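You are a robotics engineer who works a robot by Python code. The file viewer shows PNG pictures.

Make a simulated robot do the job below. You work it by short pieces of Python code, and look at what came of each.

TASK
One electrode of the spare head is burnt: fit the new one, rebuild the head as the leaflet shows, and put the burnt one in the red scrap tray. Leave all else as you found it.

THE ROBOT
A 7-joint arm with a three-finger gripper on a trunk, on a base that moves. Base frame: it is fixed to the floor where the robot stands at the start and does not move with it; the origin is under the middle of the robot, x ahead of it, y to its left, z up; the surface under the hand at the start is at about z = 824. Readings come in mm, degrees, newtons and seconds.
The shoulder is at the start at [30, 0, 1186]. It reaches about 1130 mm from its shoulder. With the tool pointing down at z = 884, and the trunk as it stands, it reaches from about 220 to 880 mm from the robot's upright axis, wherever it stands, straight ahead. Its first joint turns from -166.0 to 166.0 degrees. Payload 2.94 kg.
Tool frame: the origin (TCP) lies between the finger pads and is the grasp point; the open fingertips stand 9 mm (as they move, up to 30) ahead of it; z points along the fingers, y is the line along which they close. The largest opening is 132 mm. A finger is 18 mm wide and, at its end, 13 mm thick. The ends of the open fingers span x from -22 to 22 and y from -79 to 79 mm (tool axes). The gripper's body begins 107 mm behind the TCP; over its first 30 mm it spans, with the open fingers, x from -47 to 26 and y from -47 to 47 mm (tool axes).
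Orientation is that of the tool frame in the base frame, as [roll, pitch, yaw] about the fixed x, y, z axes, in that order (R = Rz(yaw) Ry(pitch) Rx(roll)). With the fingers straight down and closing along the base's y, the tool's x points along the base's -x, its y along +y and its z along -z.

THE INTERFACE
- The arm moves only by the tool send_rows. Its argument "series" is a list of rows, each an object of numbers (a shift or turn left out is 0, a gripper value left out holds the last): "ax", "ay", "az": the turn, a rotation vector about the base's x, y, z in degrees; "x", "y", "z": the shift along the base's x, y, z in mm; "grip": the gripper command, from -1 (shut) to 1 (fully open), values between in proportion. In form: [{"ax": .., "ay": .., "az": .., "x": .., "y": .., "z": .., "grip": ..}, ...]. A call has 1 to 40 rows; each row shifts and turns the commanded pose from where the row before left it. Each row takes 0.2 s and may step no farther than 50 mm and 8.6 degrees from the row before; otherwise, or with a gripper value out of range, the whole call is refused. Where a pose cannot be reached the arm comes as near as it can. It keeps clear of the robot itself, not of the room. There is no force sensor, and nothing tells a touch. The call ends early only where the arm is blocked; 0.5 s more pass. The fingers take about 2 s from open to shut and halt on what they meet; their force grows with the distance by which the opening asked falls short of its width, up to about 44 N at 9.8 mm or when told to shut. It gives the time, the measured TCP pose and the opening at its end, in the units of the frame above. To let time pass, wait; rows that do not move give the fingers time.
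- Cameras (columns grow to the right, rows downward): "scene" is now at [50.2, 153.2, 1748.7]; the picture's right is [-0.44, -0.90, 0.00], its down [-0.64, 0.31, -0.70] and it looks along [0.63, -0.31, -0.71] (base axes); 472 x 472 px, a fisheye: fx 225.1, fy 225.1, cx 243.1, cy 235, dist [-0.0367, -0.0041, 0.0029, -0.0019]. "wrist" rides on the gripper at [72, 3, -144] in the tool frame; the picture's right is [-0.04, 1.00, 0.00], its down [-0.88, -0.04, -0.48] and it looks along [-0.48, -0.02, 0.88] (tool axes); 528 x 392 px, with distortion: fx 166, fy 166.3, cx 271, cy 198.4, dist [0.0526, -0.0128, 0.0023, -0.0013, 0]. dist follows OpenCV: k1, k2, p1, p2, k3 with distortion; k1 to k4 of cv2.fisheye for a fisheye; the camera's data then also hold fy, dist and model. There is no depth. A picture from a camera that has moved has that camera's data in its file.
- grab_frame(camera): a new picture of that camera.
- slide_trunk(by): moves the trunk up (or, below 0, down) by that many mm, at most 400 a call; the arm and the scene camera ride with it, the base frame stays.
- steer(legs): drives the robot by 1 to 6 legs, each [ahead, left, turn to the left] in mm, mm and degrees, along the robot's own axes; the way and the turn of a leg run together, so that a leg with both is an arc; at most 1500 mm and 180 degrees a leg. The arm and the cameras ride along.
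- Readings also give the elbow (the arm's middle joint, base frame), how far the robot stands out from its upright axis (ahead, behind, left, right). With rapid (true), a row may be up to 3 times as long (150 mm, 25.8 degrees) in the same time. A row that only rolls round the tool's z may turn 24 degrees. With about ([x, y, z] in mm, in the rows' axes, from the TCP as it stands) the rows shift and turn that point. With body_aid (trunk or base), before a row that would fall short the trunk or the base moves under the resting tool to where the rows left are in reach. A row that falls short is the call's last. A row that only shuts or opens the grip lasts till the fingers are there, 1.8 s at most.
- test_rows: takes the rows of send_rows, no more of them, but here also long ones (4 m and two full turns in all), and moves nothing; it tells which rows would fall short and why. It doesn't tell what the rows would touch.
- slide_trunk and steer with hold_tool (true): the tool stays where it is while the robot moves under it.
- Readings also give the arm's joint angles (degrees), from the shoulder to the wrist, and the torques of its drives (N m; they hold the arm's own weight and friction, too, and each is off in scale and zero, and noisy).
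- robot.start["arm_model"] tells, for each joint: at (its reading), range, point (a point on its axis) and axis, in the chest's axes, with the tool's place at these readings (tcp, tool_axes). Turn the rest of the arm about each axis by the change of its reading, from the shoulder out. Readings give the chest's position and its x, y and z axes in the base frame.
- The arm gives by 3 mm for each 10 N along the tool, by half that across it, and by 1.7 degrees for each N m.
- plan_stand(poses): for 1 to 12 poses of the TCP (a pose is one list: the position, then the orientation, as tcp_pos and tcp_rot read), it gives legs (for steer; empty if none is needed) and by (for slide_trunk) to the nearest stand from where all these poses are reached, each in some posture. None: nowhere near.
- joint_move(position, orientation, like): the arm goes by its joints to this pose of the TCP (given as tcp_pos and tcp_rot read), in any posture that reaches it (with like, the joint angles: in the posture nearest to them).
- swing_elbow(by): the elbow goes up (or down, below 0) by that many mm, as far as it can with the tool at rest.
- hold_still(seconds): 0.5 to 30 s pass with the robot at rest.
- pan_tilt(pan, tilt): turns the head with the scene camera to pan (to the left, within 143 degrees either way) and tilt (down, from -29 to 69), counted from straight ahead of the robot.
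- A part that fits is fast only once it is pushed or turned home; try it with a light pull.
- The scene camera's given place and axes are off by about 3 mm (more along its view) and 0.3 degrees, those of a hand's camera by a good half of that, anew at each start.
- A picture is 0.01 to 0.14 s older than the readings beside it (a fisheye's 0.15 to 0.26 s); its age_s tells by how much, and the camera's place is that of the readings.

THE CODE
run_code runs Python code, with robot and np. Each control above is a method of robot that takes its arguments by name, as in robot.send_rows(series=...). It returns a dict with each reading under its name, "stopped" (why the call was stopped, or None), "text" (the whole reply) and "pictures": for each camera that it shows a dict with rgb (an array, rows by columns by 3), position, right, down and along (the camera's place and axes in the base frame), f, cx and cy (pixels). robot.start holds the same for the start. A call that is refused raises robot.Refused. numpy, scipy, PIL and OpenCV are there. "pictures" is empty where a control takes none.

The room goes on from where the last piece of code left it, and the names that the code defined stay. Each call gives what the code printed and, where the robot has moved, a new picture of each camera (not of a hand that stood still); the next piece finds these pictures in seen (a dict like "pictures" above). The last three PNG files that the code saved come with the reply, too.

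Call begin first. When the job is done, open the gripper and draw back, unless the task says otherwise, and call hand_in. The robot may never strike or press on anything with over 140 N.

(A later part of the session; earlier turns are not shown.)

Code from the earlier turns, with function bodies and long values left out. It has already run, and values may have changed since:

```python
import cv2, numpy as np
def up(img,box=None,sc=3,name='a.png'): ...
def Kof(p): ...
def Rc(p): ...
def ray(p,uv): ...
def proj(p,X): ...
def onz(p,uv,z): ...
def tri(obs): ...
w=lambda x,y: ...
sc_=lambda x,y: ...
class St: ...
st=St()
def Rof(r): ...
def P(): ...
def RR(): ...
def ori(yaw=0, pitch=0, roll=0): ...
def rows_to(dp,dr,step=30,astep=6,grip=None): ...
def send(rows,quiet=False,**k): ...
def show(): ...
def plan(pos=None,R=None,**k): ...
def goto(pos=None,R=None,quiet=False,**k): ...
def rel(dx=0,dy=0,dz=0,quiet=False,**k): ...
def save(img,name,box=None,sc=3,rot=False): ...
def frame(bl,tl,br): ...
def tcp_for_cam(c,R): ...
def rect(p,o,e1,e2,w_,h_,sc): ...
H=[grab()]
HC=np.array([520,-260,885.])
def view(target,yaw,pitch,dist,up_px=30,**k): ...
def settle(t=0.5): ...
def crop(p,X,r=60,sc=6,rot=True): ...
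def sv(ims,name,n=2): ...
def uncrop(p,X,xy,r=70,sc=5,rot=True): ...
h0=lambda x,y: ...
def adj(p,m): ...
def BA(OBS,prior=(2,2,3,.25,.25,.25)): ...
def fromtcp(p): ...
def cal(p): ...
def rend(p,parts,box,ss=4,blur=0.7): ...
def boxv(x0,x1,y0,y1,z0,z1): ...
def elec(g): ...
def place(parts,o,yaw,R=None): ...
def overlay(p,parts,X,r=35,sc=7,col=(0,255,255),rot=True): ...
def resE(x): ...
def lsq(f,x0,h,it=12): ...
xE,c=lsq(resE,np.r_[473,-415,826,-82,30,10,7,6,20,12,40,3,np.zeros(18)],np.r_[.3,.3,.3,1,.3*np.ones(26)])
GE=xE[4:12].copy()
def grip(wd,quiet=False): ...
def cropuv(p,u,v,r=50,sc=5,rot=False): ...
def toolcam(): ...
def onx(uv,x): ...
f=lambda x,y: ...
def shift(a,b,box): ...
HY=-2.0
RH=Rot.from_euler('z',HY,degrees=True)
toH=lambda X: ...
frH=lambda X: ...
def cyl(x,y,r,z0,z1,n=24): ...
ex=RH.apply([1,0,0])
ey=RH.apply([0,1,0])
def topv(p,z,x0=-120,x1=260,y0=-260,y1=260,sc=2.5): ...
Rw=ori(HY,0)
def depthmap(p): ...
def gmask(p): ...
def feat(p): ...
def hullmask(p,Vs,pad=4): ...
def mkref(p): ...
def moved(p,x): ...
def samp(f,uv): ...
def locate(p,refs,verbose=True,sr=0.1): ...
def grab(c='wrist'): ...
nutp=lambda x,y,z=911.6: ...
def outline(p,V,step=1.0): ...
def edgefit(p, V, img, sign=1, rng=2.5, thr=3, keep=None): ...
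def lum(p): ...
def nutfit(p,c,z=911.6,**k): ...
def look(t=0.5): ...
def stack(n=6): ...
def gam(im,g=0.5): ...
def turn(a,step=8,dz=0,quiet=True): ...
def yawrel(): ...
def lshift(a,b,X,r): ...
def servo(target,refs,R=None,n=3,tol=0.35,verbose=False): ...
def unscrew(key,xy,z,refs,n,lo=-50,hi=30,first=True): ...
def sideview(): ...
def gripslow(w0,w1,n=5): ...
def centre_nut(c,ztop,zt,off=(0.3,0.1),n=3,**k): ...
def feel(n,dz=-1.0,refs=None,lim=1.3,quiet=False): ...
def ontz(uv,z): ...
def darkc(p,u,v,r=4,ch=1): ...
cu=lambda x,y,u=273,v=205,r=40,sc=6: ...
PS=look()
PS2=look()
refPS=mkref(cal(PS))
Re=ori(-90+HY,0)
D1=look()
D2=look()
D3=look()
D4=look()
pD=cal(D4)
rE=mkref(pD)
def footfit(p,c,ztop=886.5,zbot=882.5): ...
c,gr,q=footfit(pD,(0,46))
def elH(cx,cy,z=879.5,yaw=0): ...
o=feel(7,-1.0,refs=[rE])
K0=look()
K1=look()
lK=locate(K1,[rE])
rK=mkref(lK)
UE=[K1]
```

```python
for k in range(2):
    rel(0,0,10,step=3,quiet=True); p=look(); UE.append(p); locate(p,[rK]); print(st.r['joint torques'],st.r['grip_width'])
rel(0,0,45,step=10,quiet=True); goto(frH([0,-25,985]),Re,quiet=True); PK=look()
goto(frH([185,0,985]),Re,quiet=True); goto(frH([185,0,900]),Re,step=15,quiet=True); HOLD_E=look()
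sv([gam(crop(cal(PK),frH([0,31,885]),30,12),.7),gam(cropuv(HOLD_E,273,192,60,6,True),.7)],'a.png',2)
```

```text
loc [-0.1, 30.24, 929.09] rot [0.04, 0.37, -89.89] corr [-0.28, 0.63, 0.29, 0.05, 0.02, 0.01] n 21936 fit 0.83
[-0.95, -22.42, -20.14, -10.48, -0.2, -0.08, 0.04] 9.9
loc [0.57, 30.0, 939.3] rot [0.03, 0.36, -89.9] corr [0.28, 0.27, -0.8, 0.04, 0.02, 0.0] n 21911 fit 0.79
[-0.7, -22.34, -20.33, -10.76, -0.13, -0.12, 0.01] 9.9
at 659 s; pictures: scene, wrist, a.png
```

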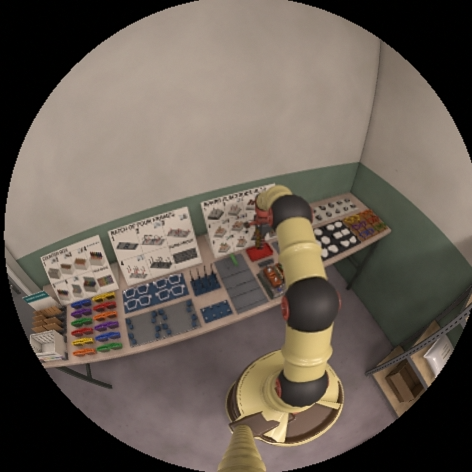

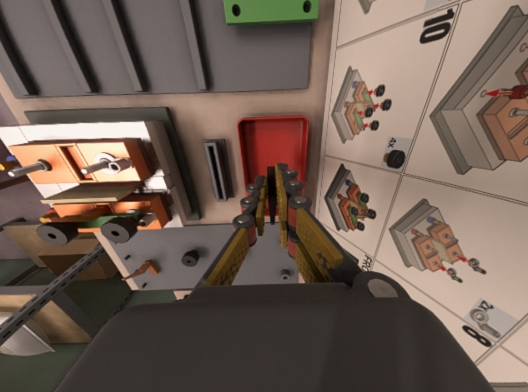

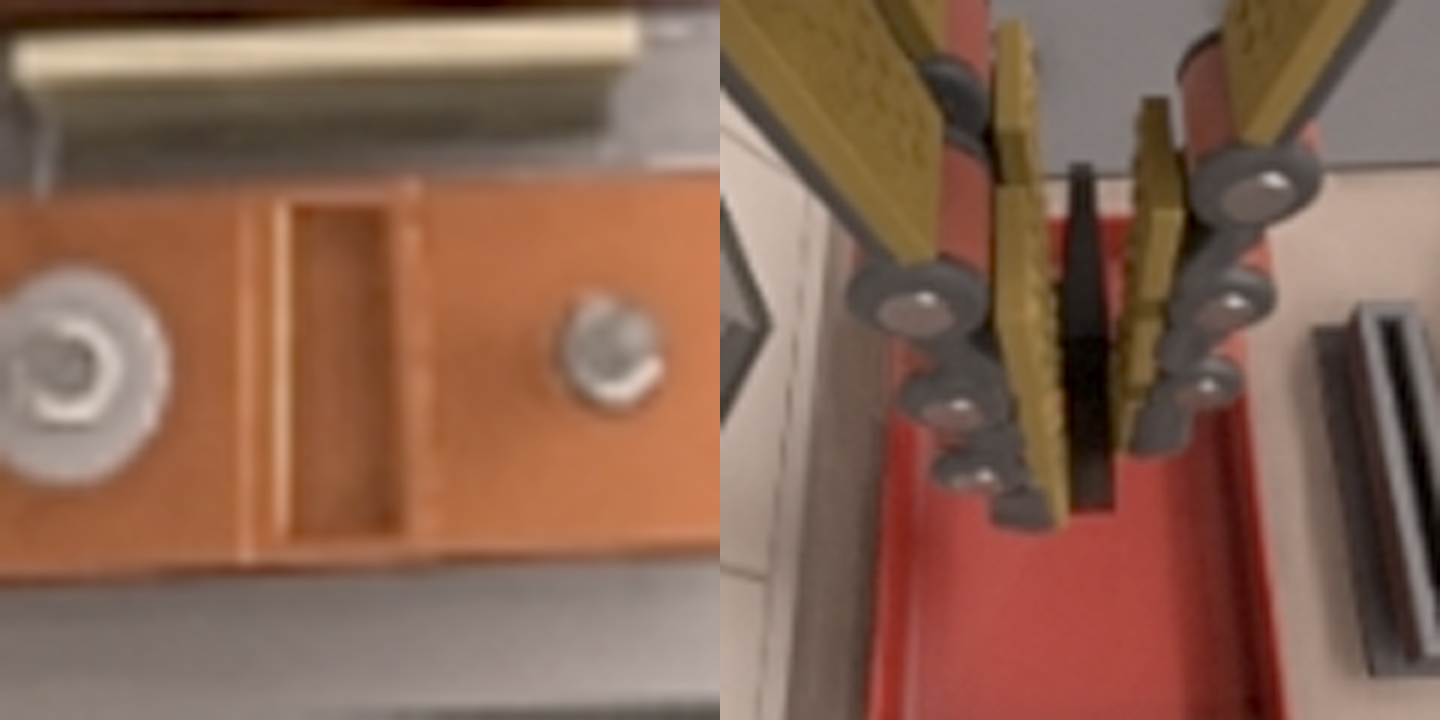

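```python
goto(frH([185,0,864]),Re,step=10,quiet=True); o=feel(12,-1.0)
sv([gam(cropuv(o[-1],273,192,60,6,True),.7)],'a.png',1)
```

```text
0 [184.94, -1.94, 862.92] lag -0.58 dtq [-0.   0.4  0.2 -0.1  0.   0.   0. ] w 9.9
1 [184.93, -1.95, 862.93] lag 0.43 dtq [ 0.1  0.7 -0.1 -0.1  0.   0.  -0. ] w 9.9
2 [185.2, -2.37, 861.86] lag 0.36 dtq [ 0.2  1.2  0.  -0.4 -0.   0.   0. ] w 9.9
3 [184.5, -2.46, 860.67] lag 0.17 dtq [ 0.   0.6 -0.  -0.2 -0.  -0.  -0. ] w 9.9
4 [185.1, -2.08, 859.55] lag 0.04 dtq [ 0.2  0.9 -0.2 -0.4  0.   0.1  0. ] w 9.9
5 [185.14, -1.7, 858.76] lag 0.26 dtq [-0.4  1.1 -0.  -0.2 -0.  -0.1  0. ] w 9.9
6 [184.79, -1.72, 858.74] lag 1.23 dtq [ 0.5  2.9  1.8  1.  -0.   0.2 -0. ] w 9.9
contact
at 668 s; pictures: scene, wrist, a.png
```

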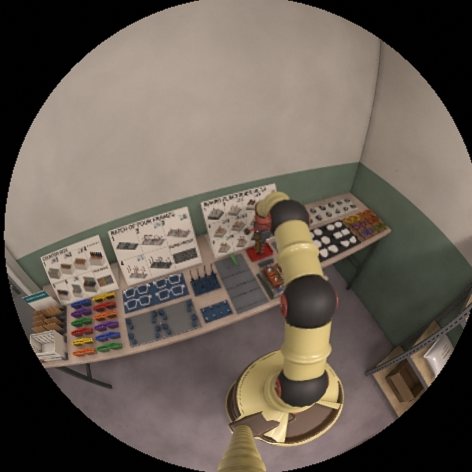

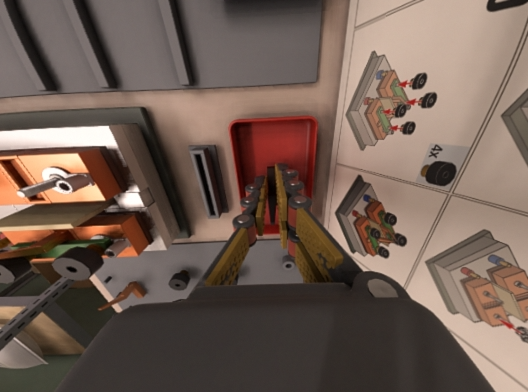

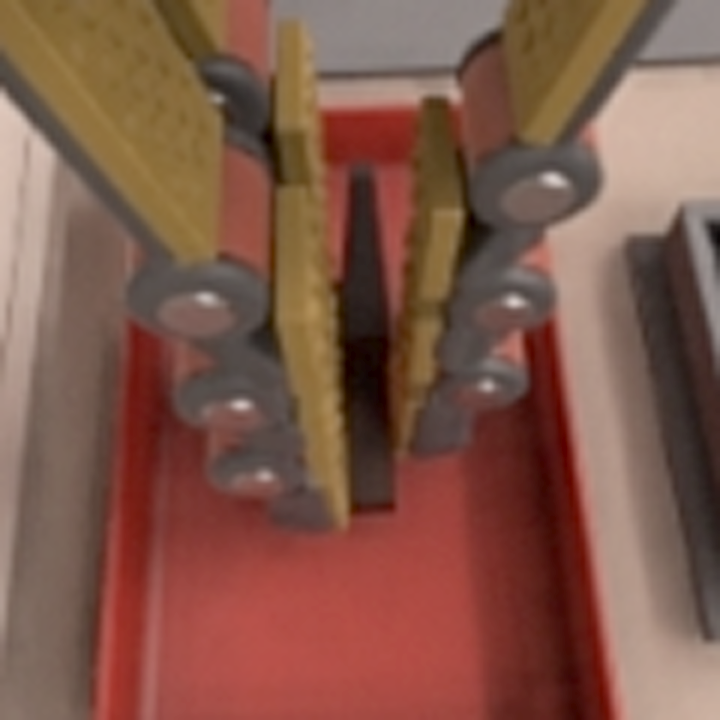

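```python
rel(0,0,0.9,quiet=True); gripslow(4,13,3); grip(24,True); Z0=look(); rel(0,0,55,step=8,quiet=True); Z1=look(); rel(0,0,70,quiet=True)
Rn=ori(97.1,0)
goto([560,-380,985],ori(0,0),quiet=True); 
rows=plan([472,-433,960],Rn); print(robot.test_rows(series=rows)['text']); send(rows)
goto([472,-433,915],Rn,step=15); N0=look()
sv([gam(cropuv(Z0,273,192,60,4,True),.7),gam(cropuv(Z1,273,192,60,4,True),.7)],'b.png',2)
sv([overlay(cal(N0),place(elec(GE),np.r_[xE[:2],825.5],xE[3]),[472,-433,838],35,12)],'a.png',1)
```

```text
every row is in reach
t 682.6 pos [470.8, -432.6, 962.1] rot [-179.9, 0.0, -83.1] w 24.1 q [44.6, 18.7, 37.8, 76.5, 0.2, 46.6, -141.7] tq [-1.1, -26.02, -21.21, -11.56, -0.29, -0.05, 0.06]
t 683.8 pos [473.5, -432.5, 914.0] rot [180.0, 0.1, -82.6] w 24.1 q [44.5, 22.5, 39.3, 75.1, 0.2, 42.9, -142.0] tq [-1.03, -26.42, -21.36, -11.3, -0.28, -0.07, 0.07]
at 684 s; pictures: scene, wrist, b.png, a.png
```

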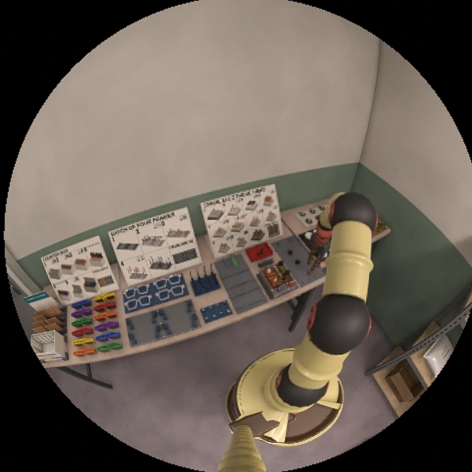

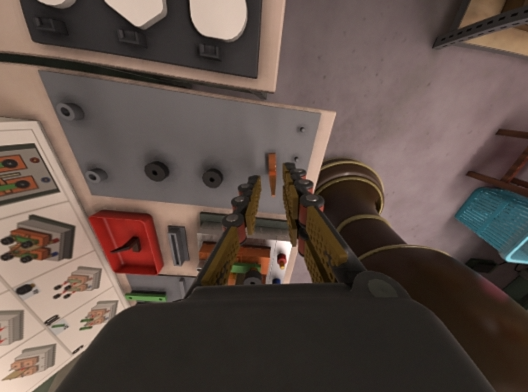

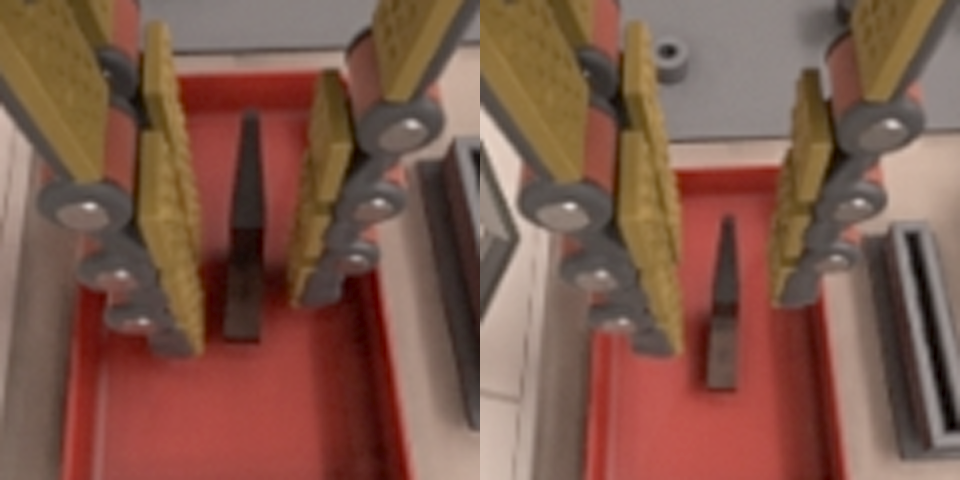

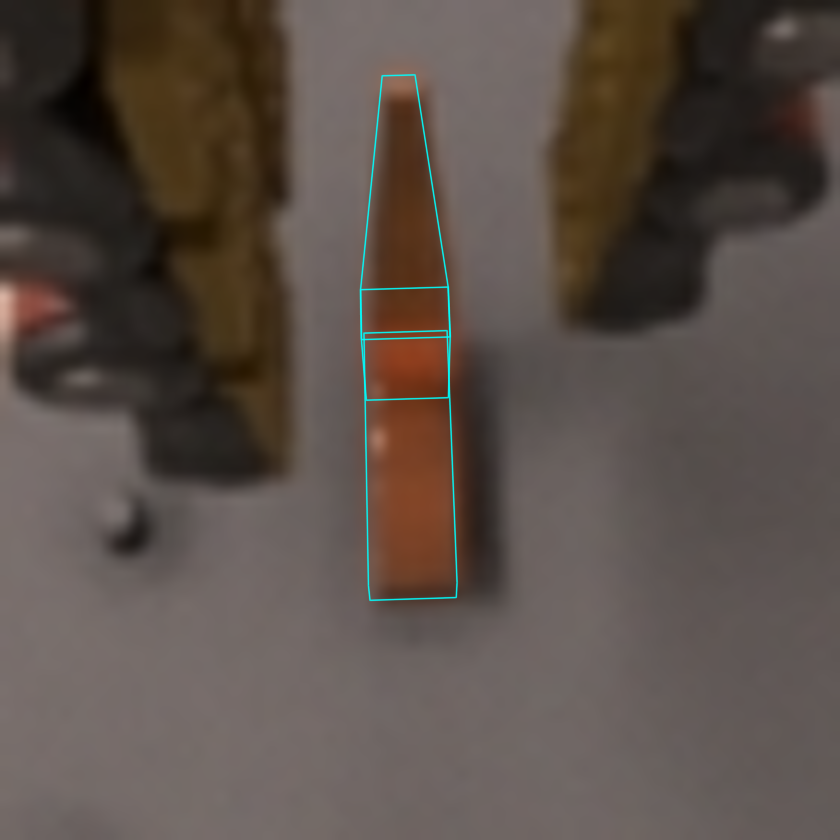

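```python
grip(20,True); rN=mkref(cal(N0)); tN=toH([472.6,-433.0,0])
for z in (890,872,859):
    l=servo([tN[0],tN[1],z],[rN],Rn,n=2); p=look(); l=locate(p,[rN]); print(st.r['joint torques'])
o=feel(9,-1.0,refs=[rN]); print(tN)
sv([gam(cropuv(o[-1],273,190,45,9,True),.7)],'a.png',1)
```

```text
loc [-39.31, -172.59, 890.09] rot [0.04, -0.26, 98.89] corr [0.55, -0.51, -0.61, -0.01, -0.05, -0.01] n 9096 fit 0.76
[-0.84, -27.3, -21.01, -10.76, -0.28, -0.05, 0.02]
loc [-39.68, -172.98, 872.54] rot [0.13, -0.15, 99.18] corr [0.57, 0.01, -0.16, -0.02, -0.03, -0.02] n 8477 fit 0.67
[-0.77, -27.86, -21.09, -10.52, -0.21, -0.1, 0.01]
loc [-39.12, -172.39, 858.52] rot [0.14, -0.13, 99.18] corr [1.75, -0.02, -0.78, -0.03, -0.0, -0.02] n 7766 fit 0.62
[-0.78, -27.62, -20.86, -10.58, -0.23, -0.02, 0.05]
0 [-39.23, -172.02, 857.49] lag -0.0 dtq [-0.1  0.5 -0.4  0.   0.   0.   0. ] w 19.9
1 [-39.32, -172.52, 856.48] lag -0.01 dtq [-0.3 -0.  -0.2  0.2  0.  -0.   0. ] w 19.9
2 [-39.74, -171.71, 855.49] lag -0.0 dtq [-0.5 -0.8 -0.1  0.3  0.  -0.1  0.1] w 19.9
3 [-39.69, -172.2, 855.13] lag 0.63 dtq [ 0.6  0.1 -0.2  0.3 -0.  -0.1 -0. ] w 19.9
4 [-39.12, -172.27, 853.42] lag -0.07 dtq [-0.2 -0.2 -0.1  0.3  0.  -0.   0. ] w 19.9
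5 [-39.62, -172.34, 853.1] lag 0.61 dtq [ 0.4  0.8  1.3  1.5 -0.1  0.1  0.1] w 19.9
6 [-39.68, -172.33, 853.01] lag 1.51 dtq [-0.2  3.1  2.4  2.2  0.1  0.3  0.1] w 19.9
contact
[ -39.4 -172.5    0. ]
at 703 s; pictures: scene, wrist, a.png
```

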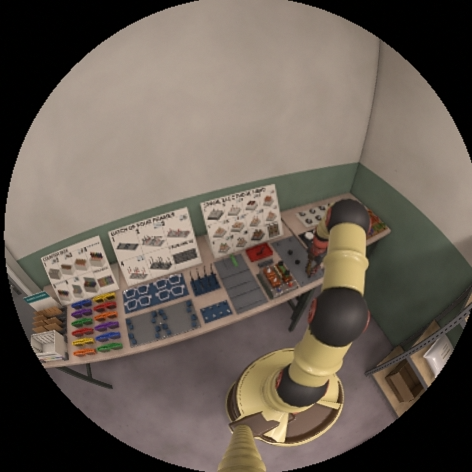

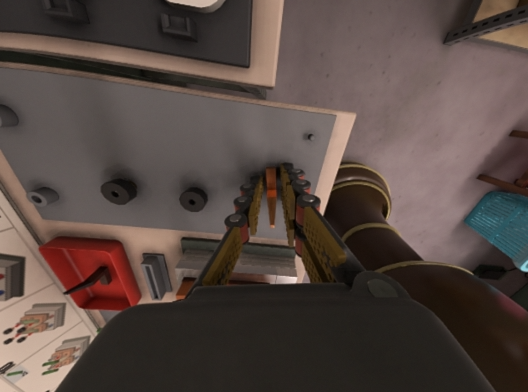

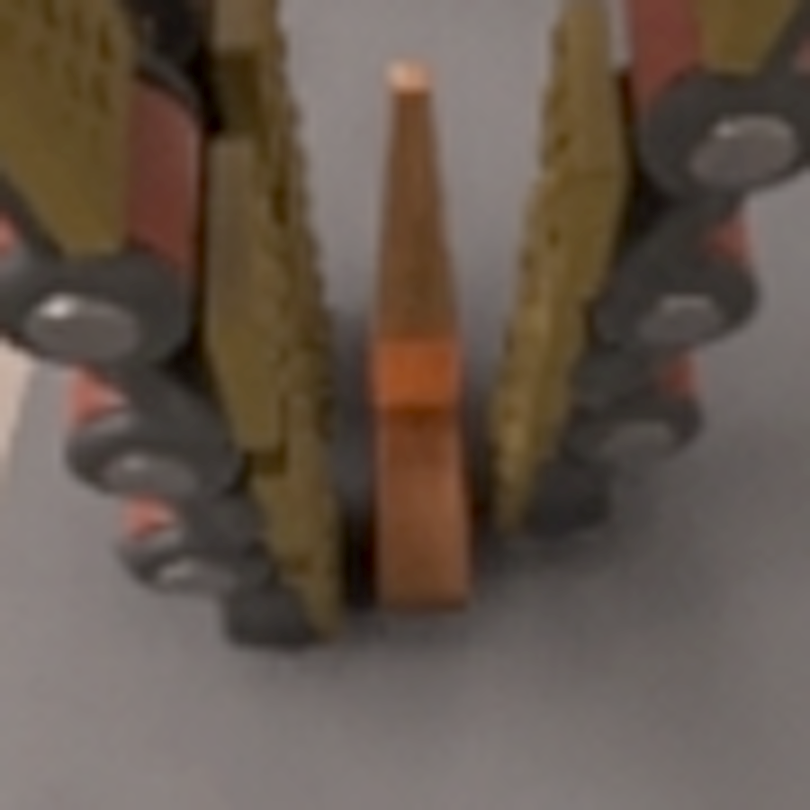

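```python
l=servo([tN[0],tN[1],857.4],[rN],Rn,n=3,verbose=True); N1=look(); locate(N1,[rN])
gripslow(19,4,4); N2=look(); locate(N2,[rN]); show()
rel(0,0,8,step=2,quiet=True); rel(0,0,30,step=10,quiet=True); N3=look(); show()
def marks(im):
    im=im.copy()
    for y in range(0,im.shape[0],45): cv2.line(im,(0,y),(25,y),(0,255,255),1); cv2.line(im,(im.shape[1]-25,y),(im.shape[1],y),(0,255,255),1)
    return im
sv([gam(p['rgb'][155:235,254:290].repeat(1,0),.6) if 0 else gam(cv2.resize(p['rgb'][155:235,254:290],None,fx=10,fy=10,interpolation=cv2.INTER_CUBIC)[::-1,::-1],.6) for p in (N1,N2,N3,HOLD_E)],'a.png',4)
```

```text
servo [0.31, -0.16, 4.41] [-0.06, -0.01, -0.1] 0.6
servo [-0.16, -0.41, 1.29] [0.08, -0.09, 0.41] 0.62
servo [0.41, -0.05, -0.24] [0.23, 0.26, -0.1] 0.63
loc [-39.85, -173.01, 857.41] rot [0.37, -0.05, 99.21] corr [0.6, 1.09, 0.11, -0.03, -0.02, 0.01] n 7596 fit 0.62
loc [-39.63, -172.85, 857.43] rot [0.27, -0.15, 99.21] corr [0.72, 1.14, 0.33, -0.03, -0.04, 0.01] n 7652 fit 0.62
t 710.1 pos [471.6, -434.5, 857.1] rot [179.9, 0.3, -82.8] w 10.0 q [44.7, 27.2, 41.0, 73.4, 0.3, 38.2, -142.1] tq [-0.92, -28.11, -21.08, -10.53, -0.22, -0.07, 0.0]
t 712.7 pos [471.7, -434.3, 895.1] rot [179.9, 0.3, -82.8] w 10.0 q [44.6, 24.1, 39.7, 74.8, 0.3, 41.2, -142.0] tq [-0.91, -27.74, -21.03, -10.78, -0.24, -0.11, 0.0]
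at 713 s; pictures: scene, wrist, a.png
```

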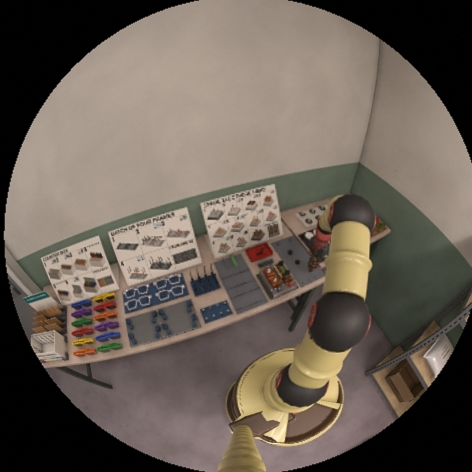

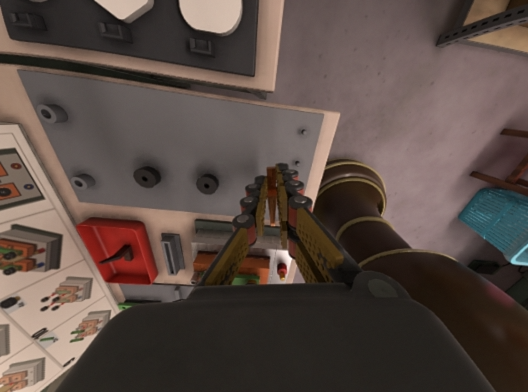

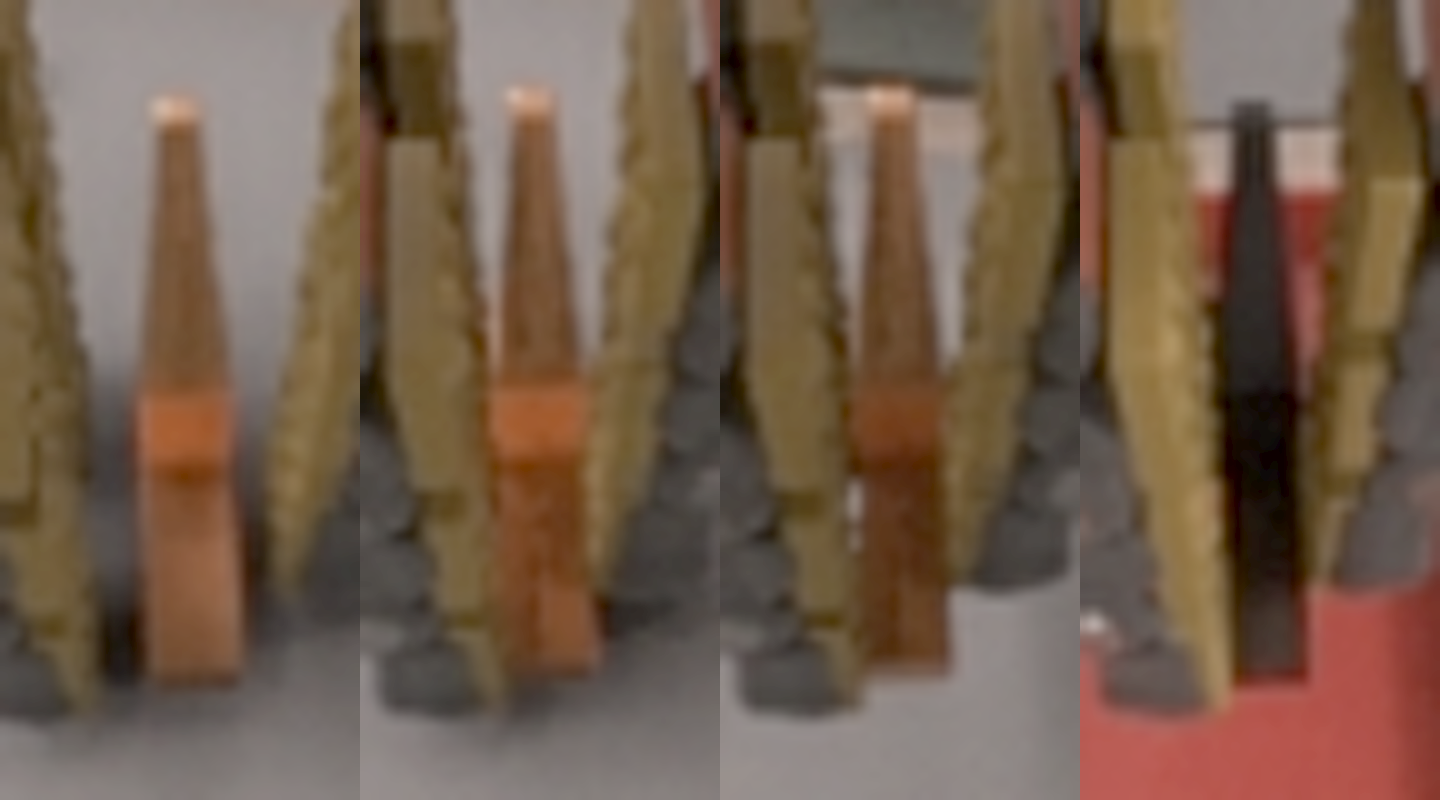

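```python
rel(0,0,90,step=15,quiet=True)
goto([500,-340,988],ori(0,0),quiet=True,astep=5); goto(frH([0,-25,988]),Re,quiet=True,astep=5); N4=look(); show()
def prof(p,u0,u1,v0,v1,ch=None):
    im=p['rgb'][v0:v1,u0:u1].astype(float); return im.mean(1)
for nm,p in (('burnt',HOLD_E),('new',N3),('new2',N4)):
    print(nm,'end',[tuple(int(a) for a in r) for r in prof(p,269,274,163,171)]); print(nm,'tip',[tuple(int(a) for a in r) for r in prof(p,272,275,221,230)])
lPK=locate(PK,[rE]); 
def topH(p,z,x0,x1,y0,y1,sc,grid=5):
    im=gam(rect(p,frH([x1,y1,z]),-ey,-ex,y1-y0,x1-x0,sc),.7).copy()
    for x in range(int(np.ceil(x0/grid))*grid,x1,grid):
        cv2.putText(im,str(x),(2,int((x1-x)*sc)+4),0,.45,(0,255,255),1)
        for y in range(int(np.ceil(y0/grid))*grid,y1,grid): cv2.drawMarker(im,(int((y1-y)*sc),int((x1-x)*sc)),(0,255,255),0,4,1)
    for y in range(int(np.ceil(y0/grid))*grid,y1,grid): cv2.putText(im,str(y),(int((y1-y)*sc)-8,12),0,.45,(0,255,255),1)
    return im
sv([topH(lPK,882.5,-14,14,6,56,16),topH(locate(N4,[rE]),882.5,-14,14,6,56,16),topH(locate(D2,[rE]),886.5,-14,14,6,56,16)],'a.png',1)
```

```text
t 723.5 pos [517.7, -286.3, 986.9] rot [179.8, 0.4, 88.2] w 10.0 q [30.5, 10.3, 38.6, 85.8, -0.3, 44.7, 61.6] tq [-0.71, -23.1, -20.7, -11.84, -0.17, -0.05, 0.0]
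burnt end [(144, 40, 33), (142, 42, 35), (133, 46, 39), (90, 27, 20), (55, 16, 10), (42, 19, 13), (35, 19, 14), (31, 19, 14)]
burnt tip [(27, 20, 16), (27, 21, 18), (38, 32, 29), (54, 47, 45), (93, 86, 84), (99, 91, 90), (99, 90, 88), (99, 90, 88), (98, 90, 88)]
new end [(99, 90, 88), (99, 90, 88), (101, 90, 86), (92, 77, 70), (72, 52, 41), (61, 37, 24), (49, 23, 8), (47, 21, 6)]
new tip [(79, 45, 26), (88, 49, 27), (120, 74, 49), (157, 107, 79), (163, 118, 92), (76, 48, 30), (44, 32, 22), (57, 52, 45), (58, 55, 49)]
new2 end [(95, 58, 34), (91, 69, 40), (89, 77, 44), (90, 69, 38), (90, 52, 26), (86, 42, 19), (71, 31, 12), (63, 28, 10)]
new2 tip [(79, 46, 29), (85, 50, 32), (95, 59, 40), (100, 65, 47), (100, 71, 57), (114, 95, 88), (111, 100, 96), (108, 99, 97), (108, 99, 97)]
loc [-0.11, -23.08, 983.68] rot [-0.2, -0.1, -89.98] corr [-0.35, 0.24, -1.42, 0.01, 0.05, 0.02] n 13241 fit 0.72
loc [0.66, -23.2, 986.61] rot [-0.15, -0.41, -89.83] corr [0.11, 1.09, -0.29, 0.05, 0.02, -0.03] n 13147 fit 0.72
loc [-0.53, -18.89, 984.08] rot [0.03, -0.1, -89.96] corr [0.97, 1.44, -0.92, 0.06, 0.01, -0.06] n 13645 fit 0.74
at 723 s; pictures: scene, wrist, a.png
```

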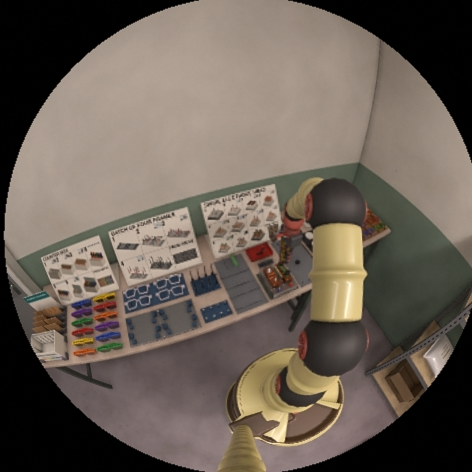

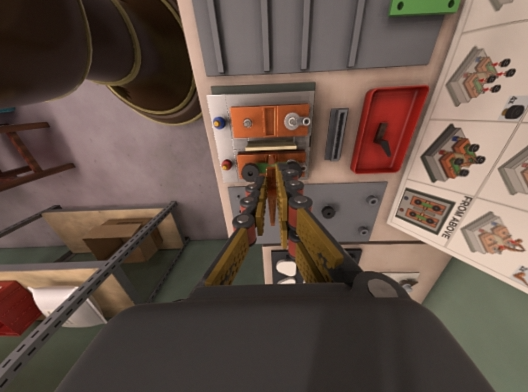

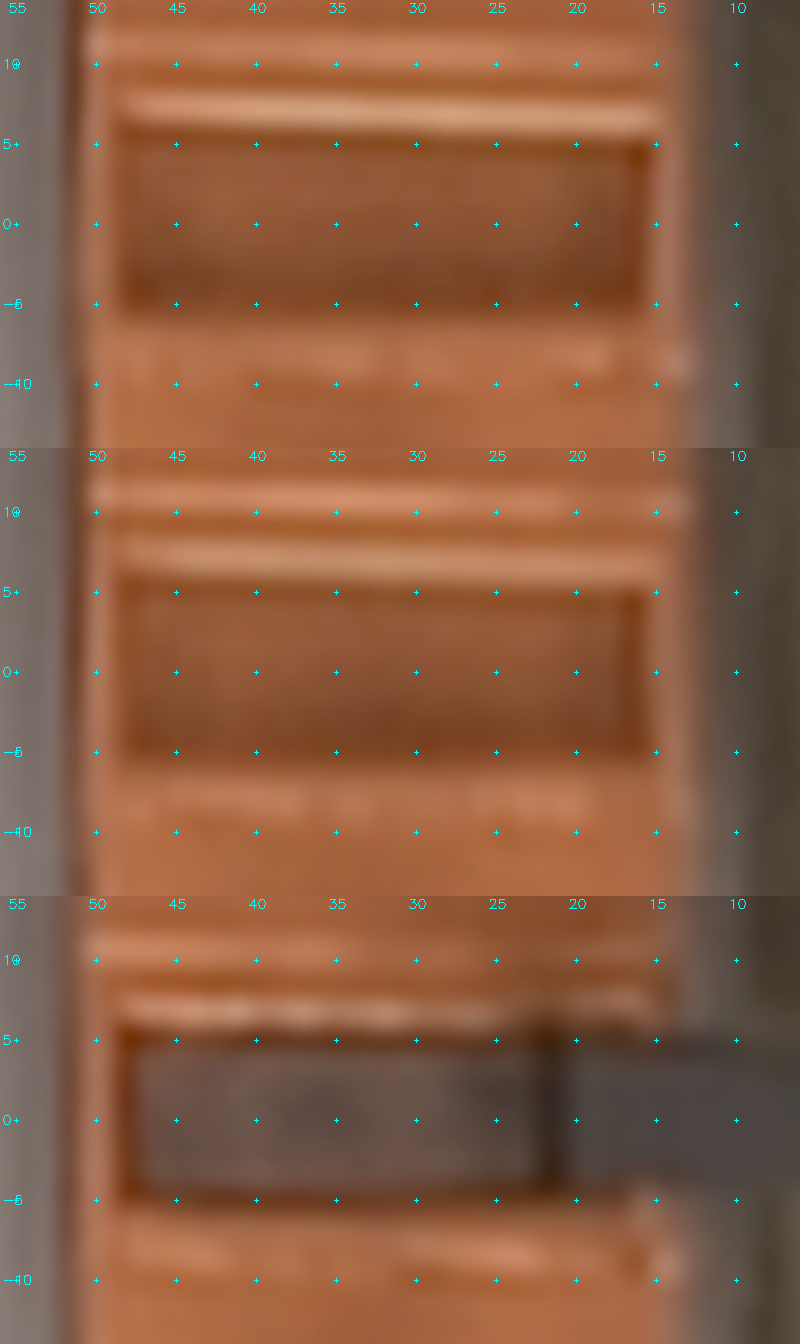

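```python
RK=lK['R']
def servo(target,refs,R=None,n=4,tol=0.3,verbose=False,gain=0.7):
    for i in range(n):
        p=look(); l=locate(p,refs,False); e=frH(target)-l['tcp']
        dr=np.zeros(3) if R is None else np.degrees((R*l['R'].inv()).as_rotvec())
        if verbose: print('servo',np.round(e,2).tolist(),np.round(dr,2).tolist(),round(l['fit'],2))
        if np.abs(e[:2]).max()<tol and abs(e[2])<0.6 and np.abs(dr).max()<0.35: break
        if i==n-1: break
        g=np.where(np.abs(e)>1.5,1,gain)
        send(rows_to(e*g,dr*np.where(np.abs(dr)>1,1,0.5),step=8),quiet=True)
    return l
goto(frH([0.3,30.3,985]),Re,quiet=True); goto(frH([0.3,30.3,960]),Re,step=10,quiet=True)
for z in (940,925,916.5): l=servo([0.3,30.35,z],[rK],RK,n=5,verbose=True)
o=feel(8,-1.0,refs=[rK])
sv([gam(cropuv(p,273,192,36,9,True),.6) for p in (o[-1],K1)],'a.png',2)
```

```text
servo [-0.01, -1.49, -18.94] [0.44, 0.15, -0.08] 0.71
servo [-0.55, -0.04, -0.01] [-0.07, 0.13, -0.01] 0.78
servo [0.11, -0.1, -0.07] [-0.07, 0.12, -0.01] 0.78
servo [0.13, -0.11, -15.08] [-0.07, 0.11, -0.01] 0.78
servo [0.25, 0.45, -0.21] [-0.05, 0.12, -0.01] 0.84
servo [-0.24, -0.12, -0.3] [0.41, -0.08, -0.04] 0.84
servo [0.34, 0.0, 0.6] [-0.15, 0.01, -0.04] 0.84
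servo [-0.23, -0.49, 0.37] [-0.16, -0.0, -0.04] 0.84
servo [-0.23, -0.49, -8.13] [-0.16, -0.0, -0.04] 0.84
servo [-0.43, -0.48, 0.09] [0.24, -0.25, 0.49] 0.87
servo [0.53, 0.11, -0.27] [-0.25, -0.11, -0.01] 0.87
servo [-0.13, -0.5, -0.45] [0.37, 0.02, -0.04] 0.87
servo [-0.18, 0.25, 0.46] [-0.14, 0.27, -0.01] 0.87
0 [0.47, 29.99, 915.96] lag 1.0 dtq [ 0.2 -0.   0.3  0.1  0.   0.  -0. ] w 10.0
1 [0.36, 29.67, 914.85] lag 0.88 dtq [ 0.1  0.1  0.1  0.3 -0.   0.  -0. ] w 10.0
2 [-0.43, 29.68, 914.0] lag 1.04 dtq [-0.   0.4  0.2  0.   0.   0.  -0. ] w 10.0
3 [0.38, 29.72, 912.19] lag 0.23 dtq [ 0.2 -0.1  0.6  0.7 -0.   0.1  0. ] w 10.0
4 [0.37, 29.72, 912.2] lag 1.24 dtq [ 0.2  0.2  0.6  0.6 -0.   0.1 -0. ] w 10.0
5 [-0.06, 29.71, 911.04] lag 1.07 dtq [ 0.5  1.   1.7  2.  -0.2  0.6 -0.1] w 10.0
6 [-0.02, 29.44, 910.09] lag 1.13 dtq [ 0.2  0.6  0.6  0.4 -0.2  0.2  0. ] w 10.0
7 [0.29, 29.76, 909.59] lag 1.63 dtq [-0.1  0.7  0.9  0.5  0.1 -0.1  0. ] w 10.0
at 746 s; pictures: scene, wrist, a.png
```

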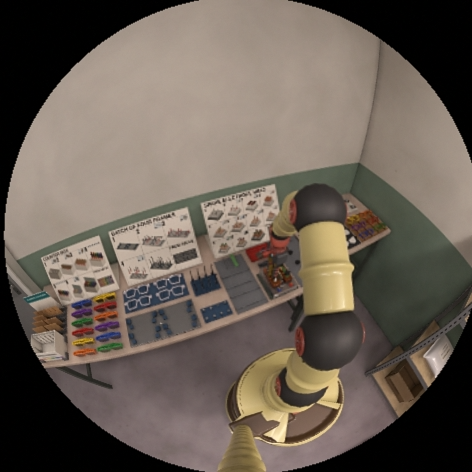

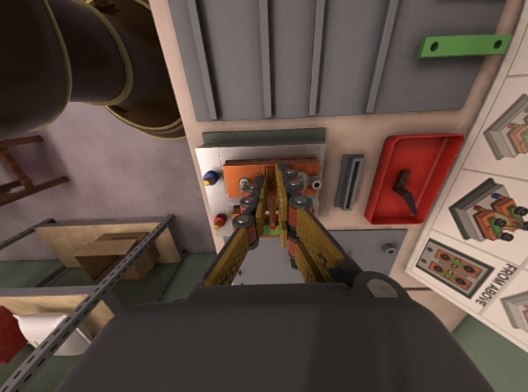

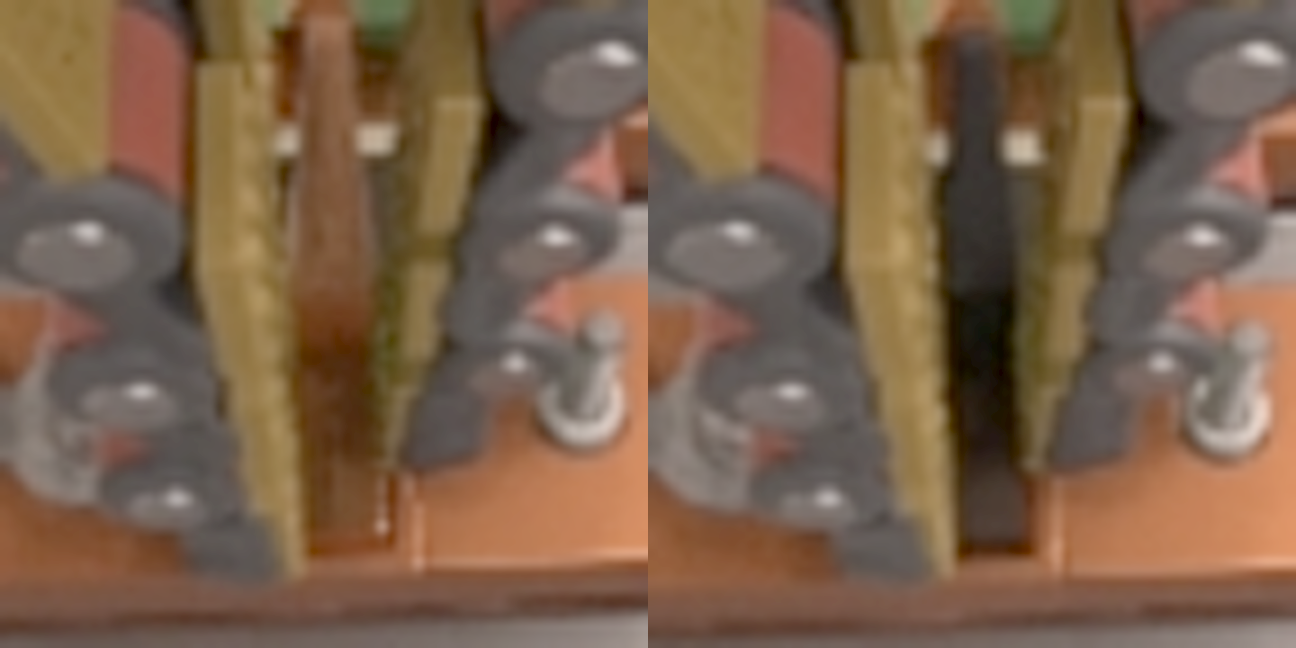

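```python
oE=o
ims=[gam(cv2.resize(p['rgb'][155:235,260:284],None,fx=10,fy=10,interpolation=cv2.INTER_CUBIC)[::-1,::-1],.6) for p in (N4,o[0],o[5],o[6],o[7],o[8])]
sv(ims,'a.png',6)
for p in o: print(np.round(shift(o[0],p,(268,190,277,204)),2).tolist(),np.round(shift(o[0],p,(240,176,262,210)),2).tolist(),np.round(shift(o[0],p,(282,165,305,205)),2).tolist())
show()
```

```text
[-0.0, 0.0] [0.0, -0.0] [0.0, -0.0]
[-0.25, -0.800000011920929] [0.0, 0.029999999329447746] [0.029999999329447746, -0.019999999552965164]
[0.0, 0.029999999329447746] [-0.05999999865889549, 0.07000000029802322] [0.019999999552965164, -0.03999999910593033]
[-0.17000000178813934, -0.9399999976158142] [0.18000000715255737, 0.17000000178813934] [0.009999999776482582, 0.009999999776482582]
[-0.2800000011920929, -0.699999988079071] [-0.1899999976158142, 0.3499999940395355] [0.019999999552965164, 0.029999999329447746]
[-0.23000000417232513, -0.6600000262260437] [-0.1899999976158142, 0.3499999940395355] [0.029999999329447746, 0.019999999552965164]
[0.0, -0.009999999776482582] [-0.09000000357627869, 0.5400000214576721] [-0.029999999329447746, 0.07000000029802322]
[-0.05999999865889549, 0.05000000074505806] [-0.14000000059604645, 0.5400000214576721] [-0.009999999776482582, 0.09000000357627869]
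[-0.3199999928474426, -0.7200000286102295] [-0.25999999046325684, 0.49000000953674316] [-0.019999999552965164, 0.10999999940395355]
t 746.4 pos [518.9, -232.8, 910.2] rot [179.9, -0.4, 88.1] w 10.0 q [25.8, 13.5, 43.0, 87.6, 0.7, 35.8, 65.5] tq [-1.08, -22.44, -19.2, -9.84, -0.09, -0.2, 0.07]
at 746 s; pictures: a.png
```

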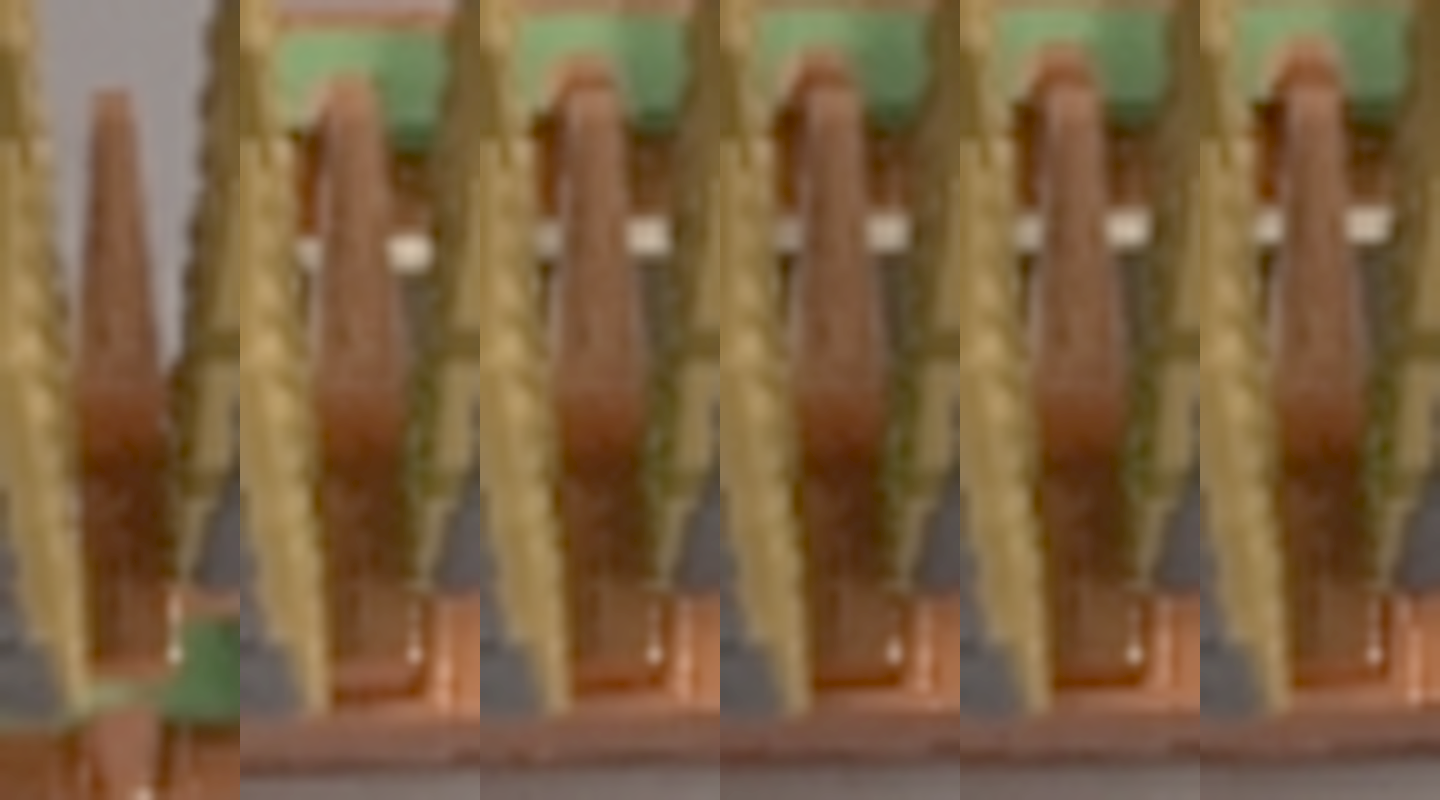

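```python
o=feel(3,-0.8,refs=[rK],lim=2.0)
rel(0,0,1.4,quiet=True); gripslow(4,12,4); grip(17,True); M0=look(); locate(M0,[rK]); show()
rel(0,0,6,step=2,quiet=True); rel(0,0,45,step=6,quiet=True); l=servo([1.3,28,961.4],[rE],Re,n=3); M1=look()
sv([gam(cropuv(p,273,192,36,9,True),.6) for p in (M0,K0)]+[gam(crop(locate(p,[rE]),frH([0,28,890]),36,9),.6) for p in (M1,D4)],'a.png',2)
```

```text
0 [0.47, 29.71, 909.51] lag 0.72 dtq [ 0.3  1.9  0.7 -0.2 -0.2 -0.2  0.1] w 10.0
1 [0.52, 29.85, 909.56] lag 1.57 dtq [ 0.4  2.1  2.   1.4 -0.1 -0.1  0.1] w 10.0
contact
loc [-0.22, 29.78, 909.98] rot [0.12, -0.04, -89.77] corr [0.58, 0.87, 0.28, 0.06, -0.0, 0.03] n 21452 fit 0.9
t 753.1 pos [518.2, -233.1, 909.7] rot [179.9, 0.0, 88.2] w 17.2 q [25.7, 13.4, 43.0, 87.7, 0.4, 35.6, 65.8] tq [-1.03, -20.86, -17.86, -9.3, -0.16, -0.26, 0.0]
loc [1.03, 27.98, 960.88] rot [0.21, 0.26, -89.81] corr [0.17, 0.43, -0.32, -0.01, -0.06, -0.01] n 18184 fit 0.88
loc [1.27, 27.96, 961.4] rot [0.16, -0.01, -89.9] corr [0.01, 0.0, -0.0, -0.0, 0.0, -0.0] n 18190 fit 1.0
at 758 s; pictures: scene, wrist, a.png
```

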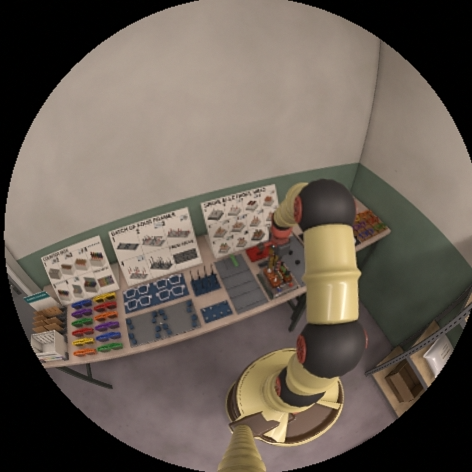

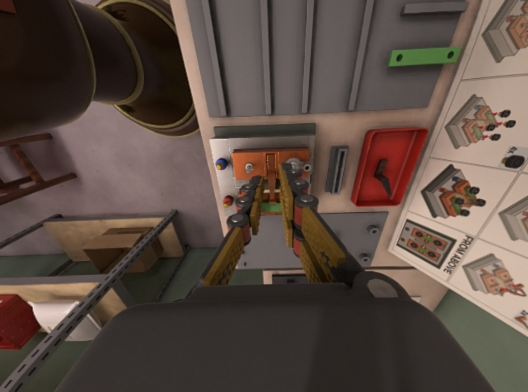

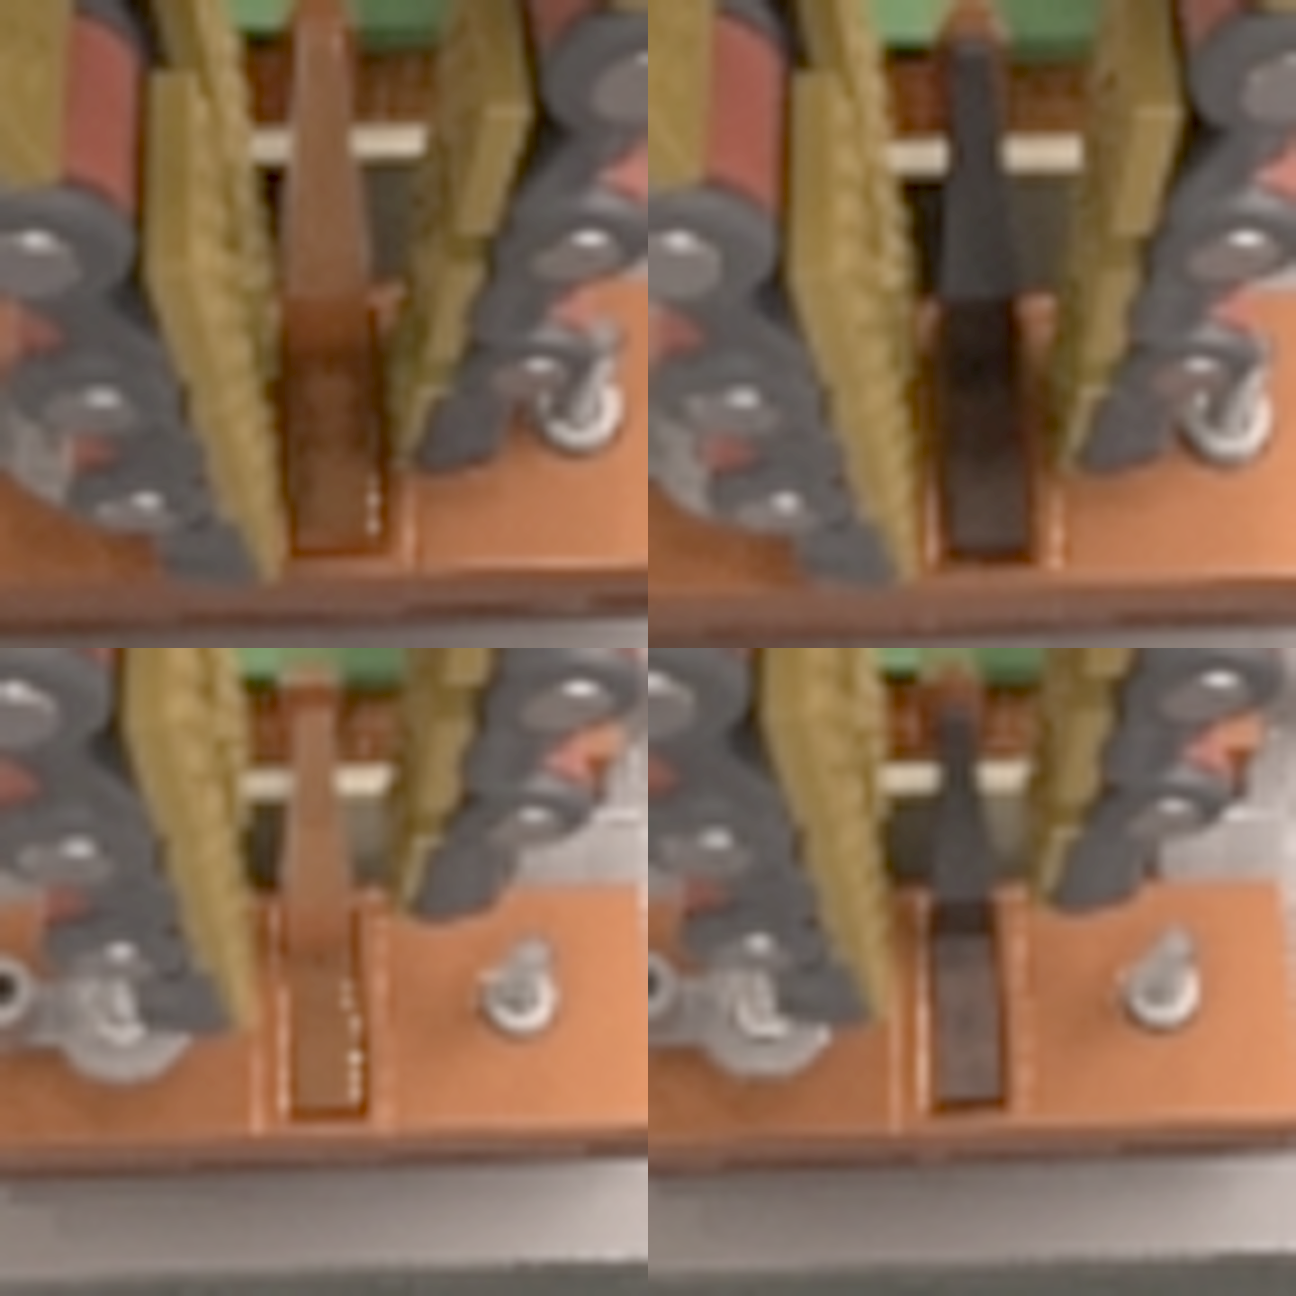

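```python
rel(0,0,25,quiet=True); goto(frH([-20,0,990]),ori(0,10),quiet=True,grip=0.5)
t,R=view(HC,0,35,230,40); goto(t+[0,0,12],R); FV=look()
sv([gam(crop(cal(p),frH([0,0,900]),40,9),.7) for p in (FV,H[2])],'a.png',2)
goto(frH([20,60,995]),Rw,quiet=True); grip(26,True); goto(frH([155,144,975]),Rw,quiet=True); goto(frH([161.5,144.6,885]),Rw,step=15,quiet=True)
RPS=cal(PS)['R']
l=servo([161.5,144.6,872],[refPS],RPS,n=3,verbose=True); l=servo([161.5,144.6,859.6],[refPS],RPS,n=5,verbose=True); p=look(); show()
sv([gam(cropuv(q,273,200,40,8,True),.7) for q in (p,PS2)],'b.png',2)
```

```text
t 764.1 pos [485.3, -260.8, 968.7] rot [-179.7, 35.1, 179.9] w 99.2 q [40.8, -25.7, 78.7, 88.8, 66.9, 23.7, -100.1] tq [-1.26, -12.8, -21.0, -11.43, 0.34, 0.13, 0.12]
servo [-0.53, 1.96, -14.0] [0.1, -0.0, -0.49] 0.8
servo [-0.01, -0.52, -0.74] [0.11, 0.08, 0.02] 0.86
servo [0.31, -0.03, 0.1] [0.14, 0.07, 0.03] 0.86
servo [0.3, -0.04, -12.31] [0.14, 0.07, 0.03] 0.86
servo [-0.5, 0.05, -0.08] [0.13, 0.02, 0.01] 0.91
servo [0.74, 0.32, 0.45] [0.08, 0.03, 0.01] 0.91
servo [-0.32, 0.12, 0.27] [-0.34, 0.11, 0.02] 0.92
servo [-0.35, 0.14, 0.25] [-0.33, 0.12, 0.02] 0.92
t 780.5 pos [684.5, -122.1, 858.8] rot [179.7, -0.1, 177.8] w 25.9 q [10.8, 37.6, 28.4, 72.8, 0.5, 40.9, -9.1] tq [-0.82, -30.85, -21.1, -10.9, -0.13, -0.03, 0.03]
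at 781 s; pictures: scene, wrist, a.png, b.png
```

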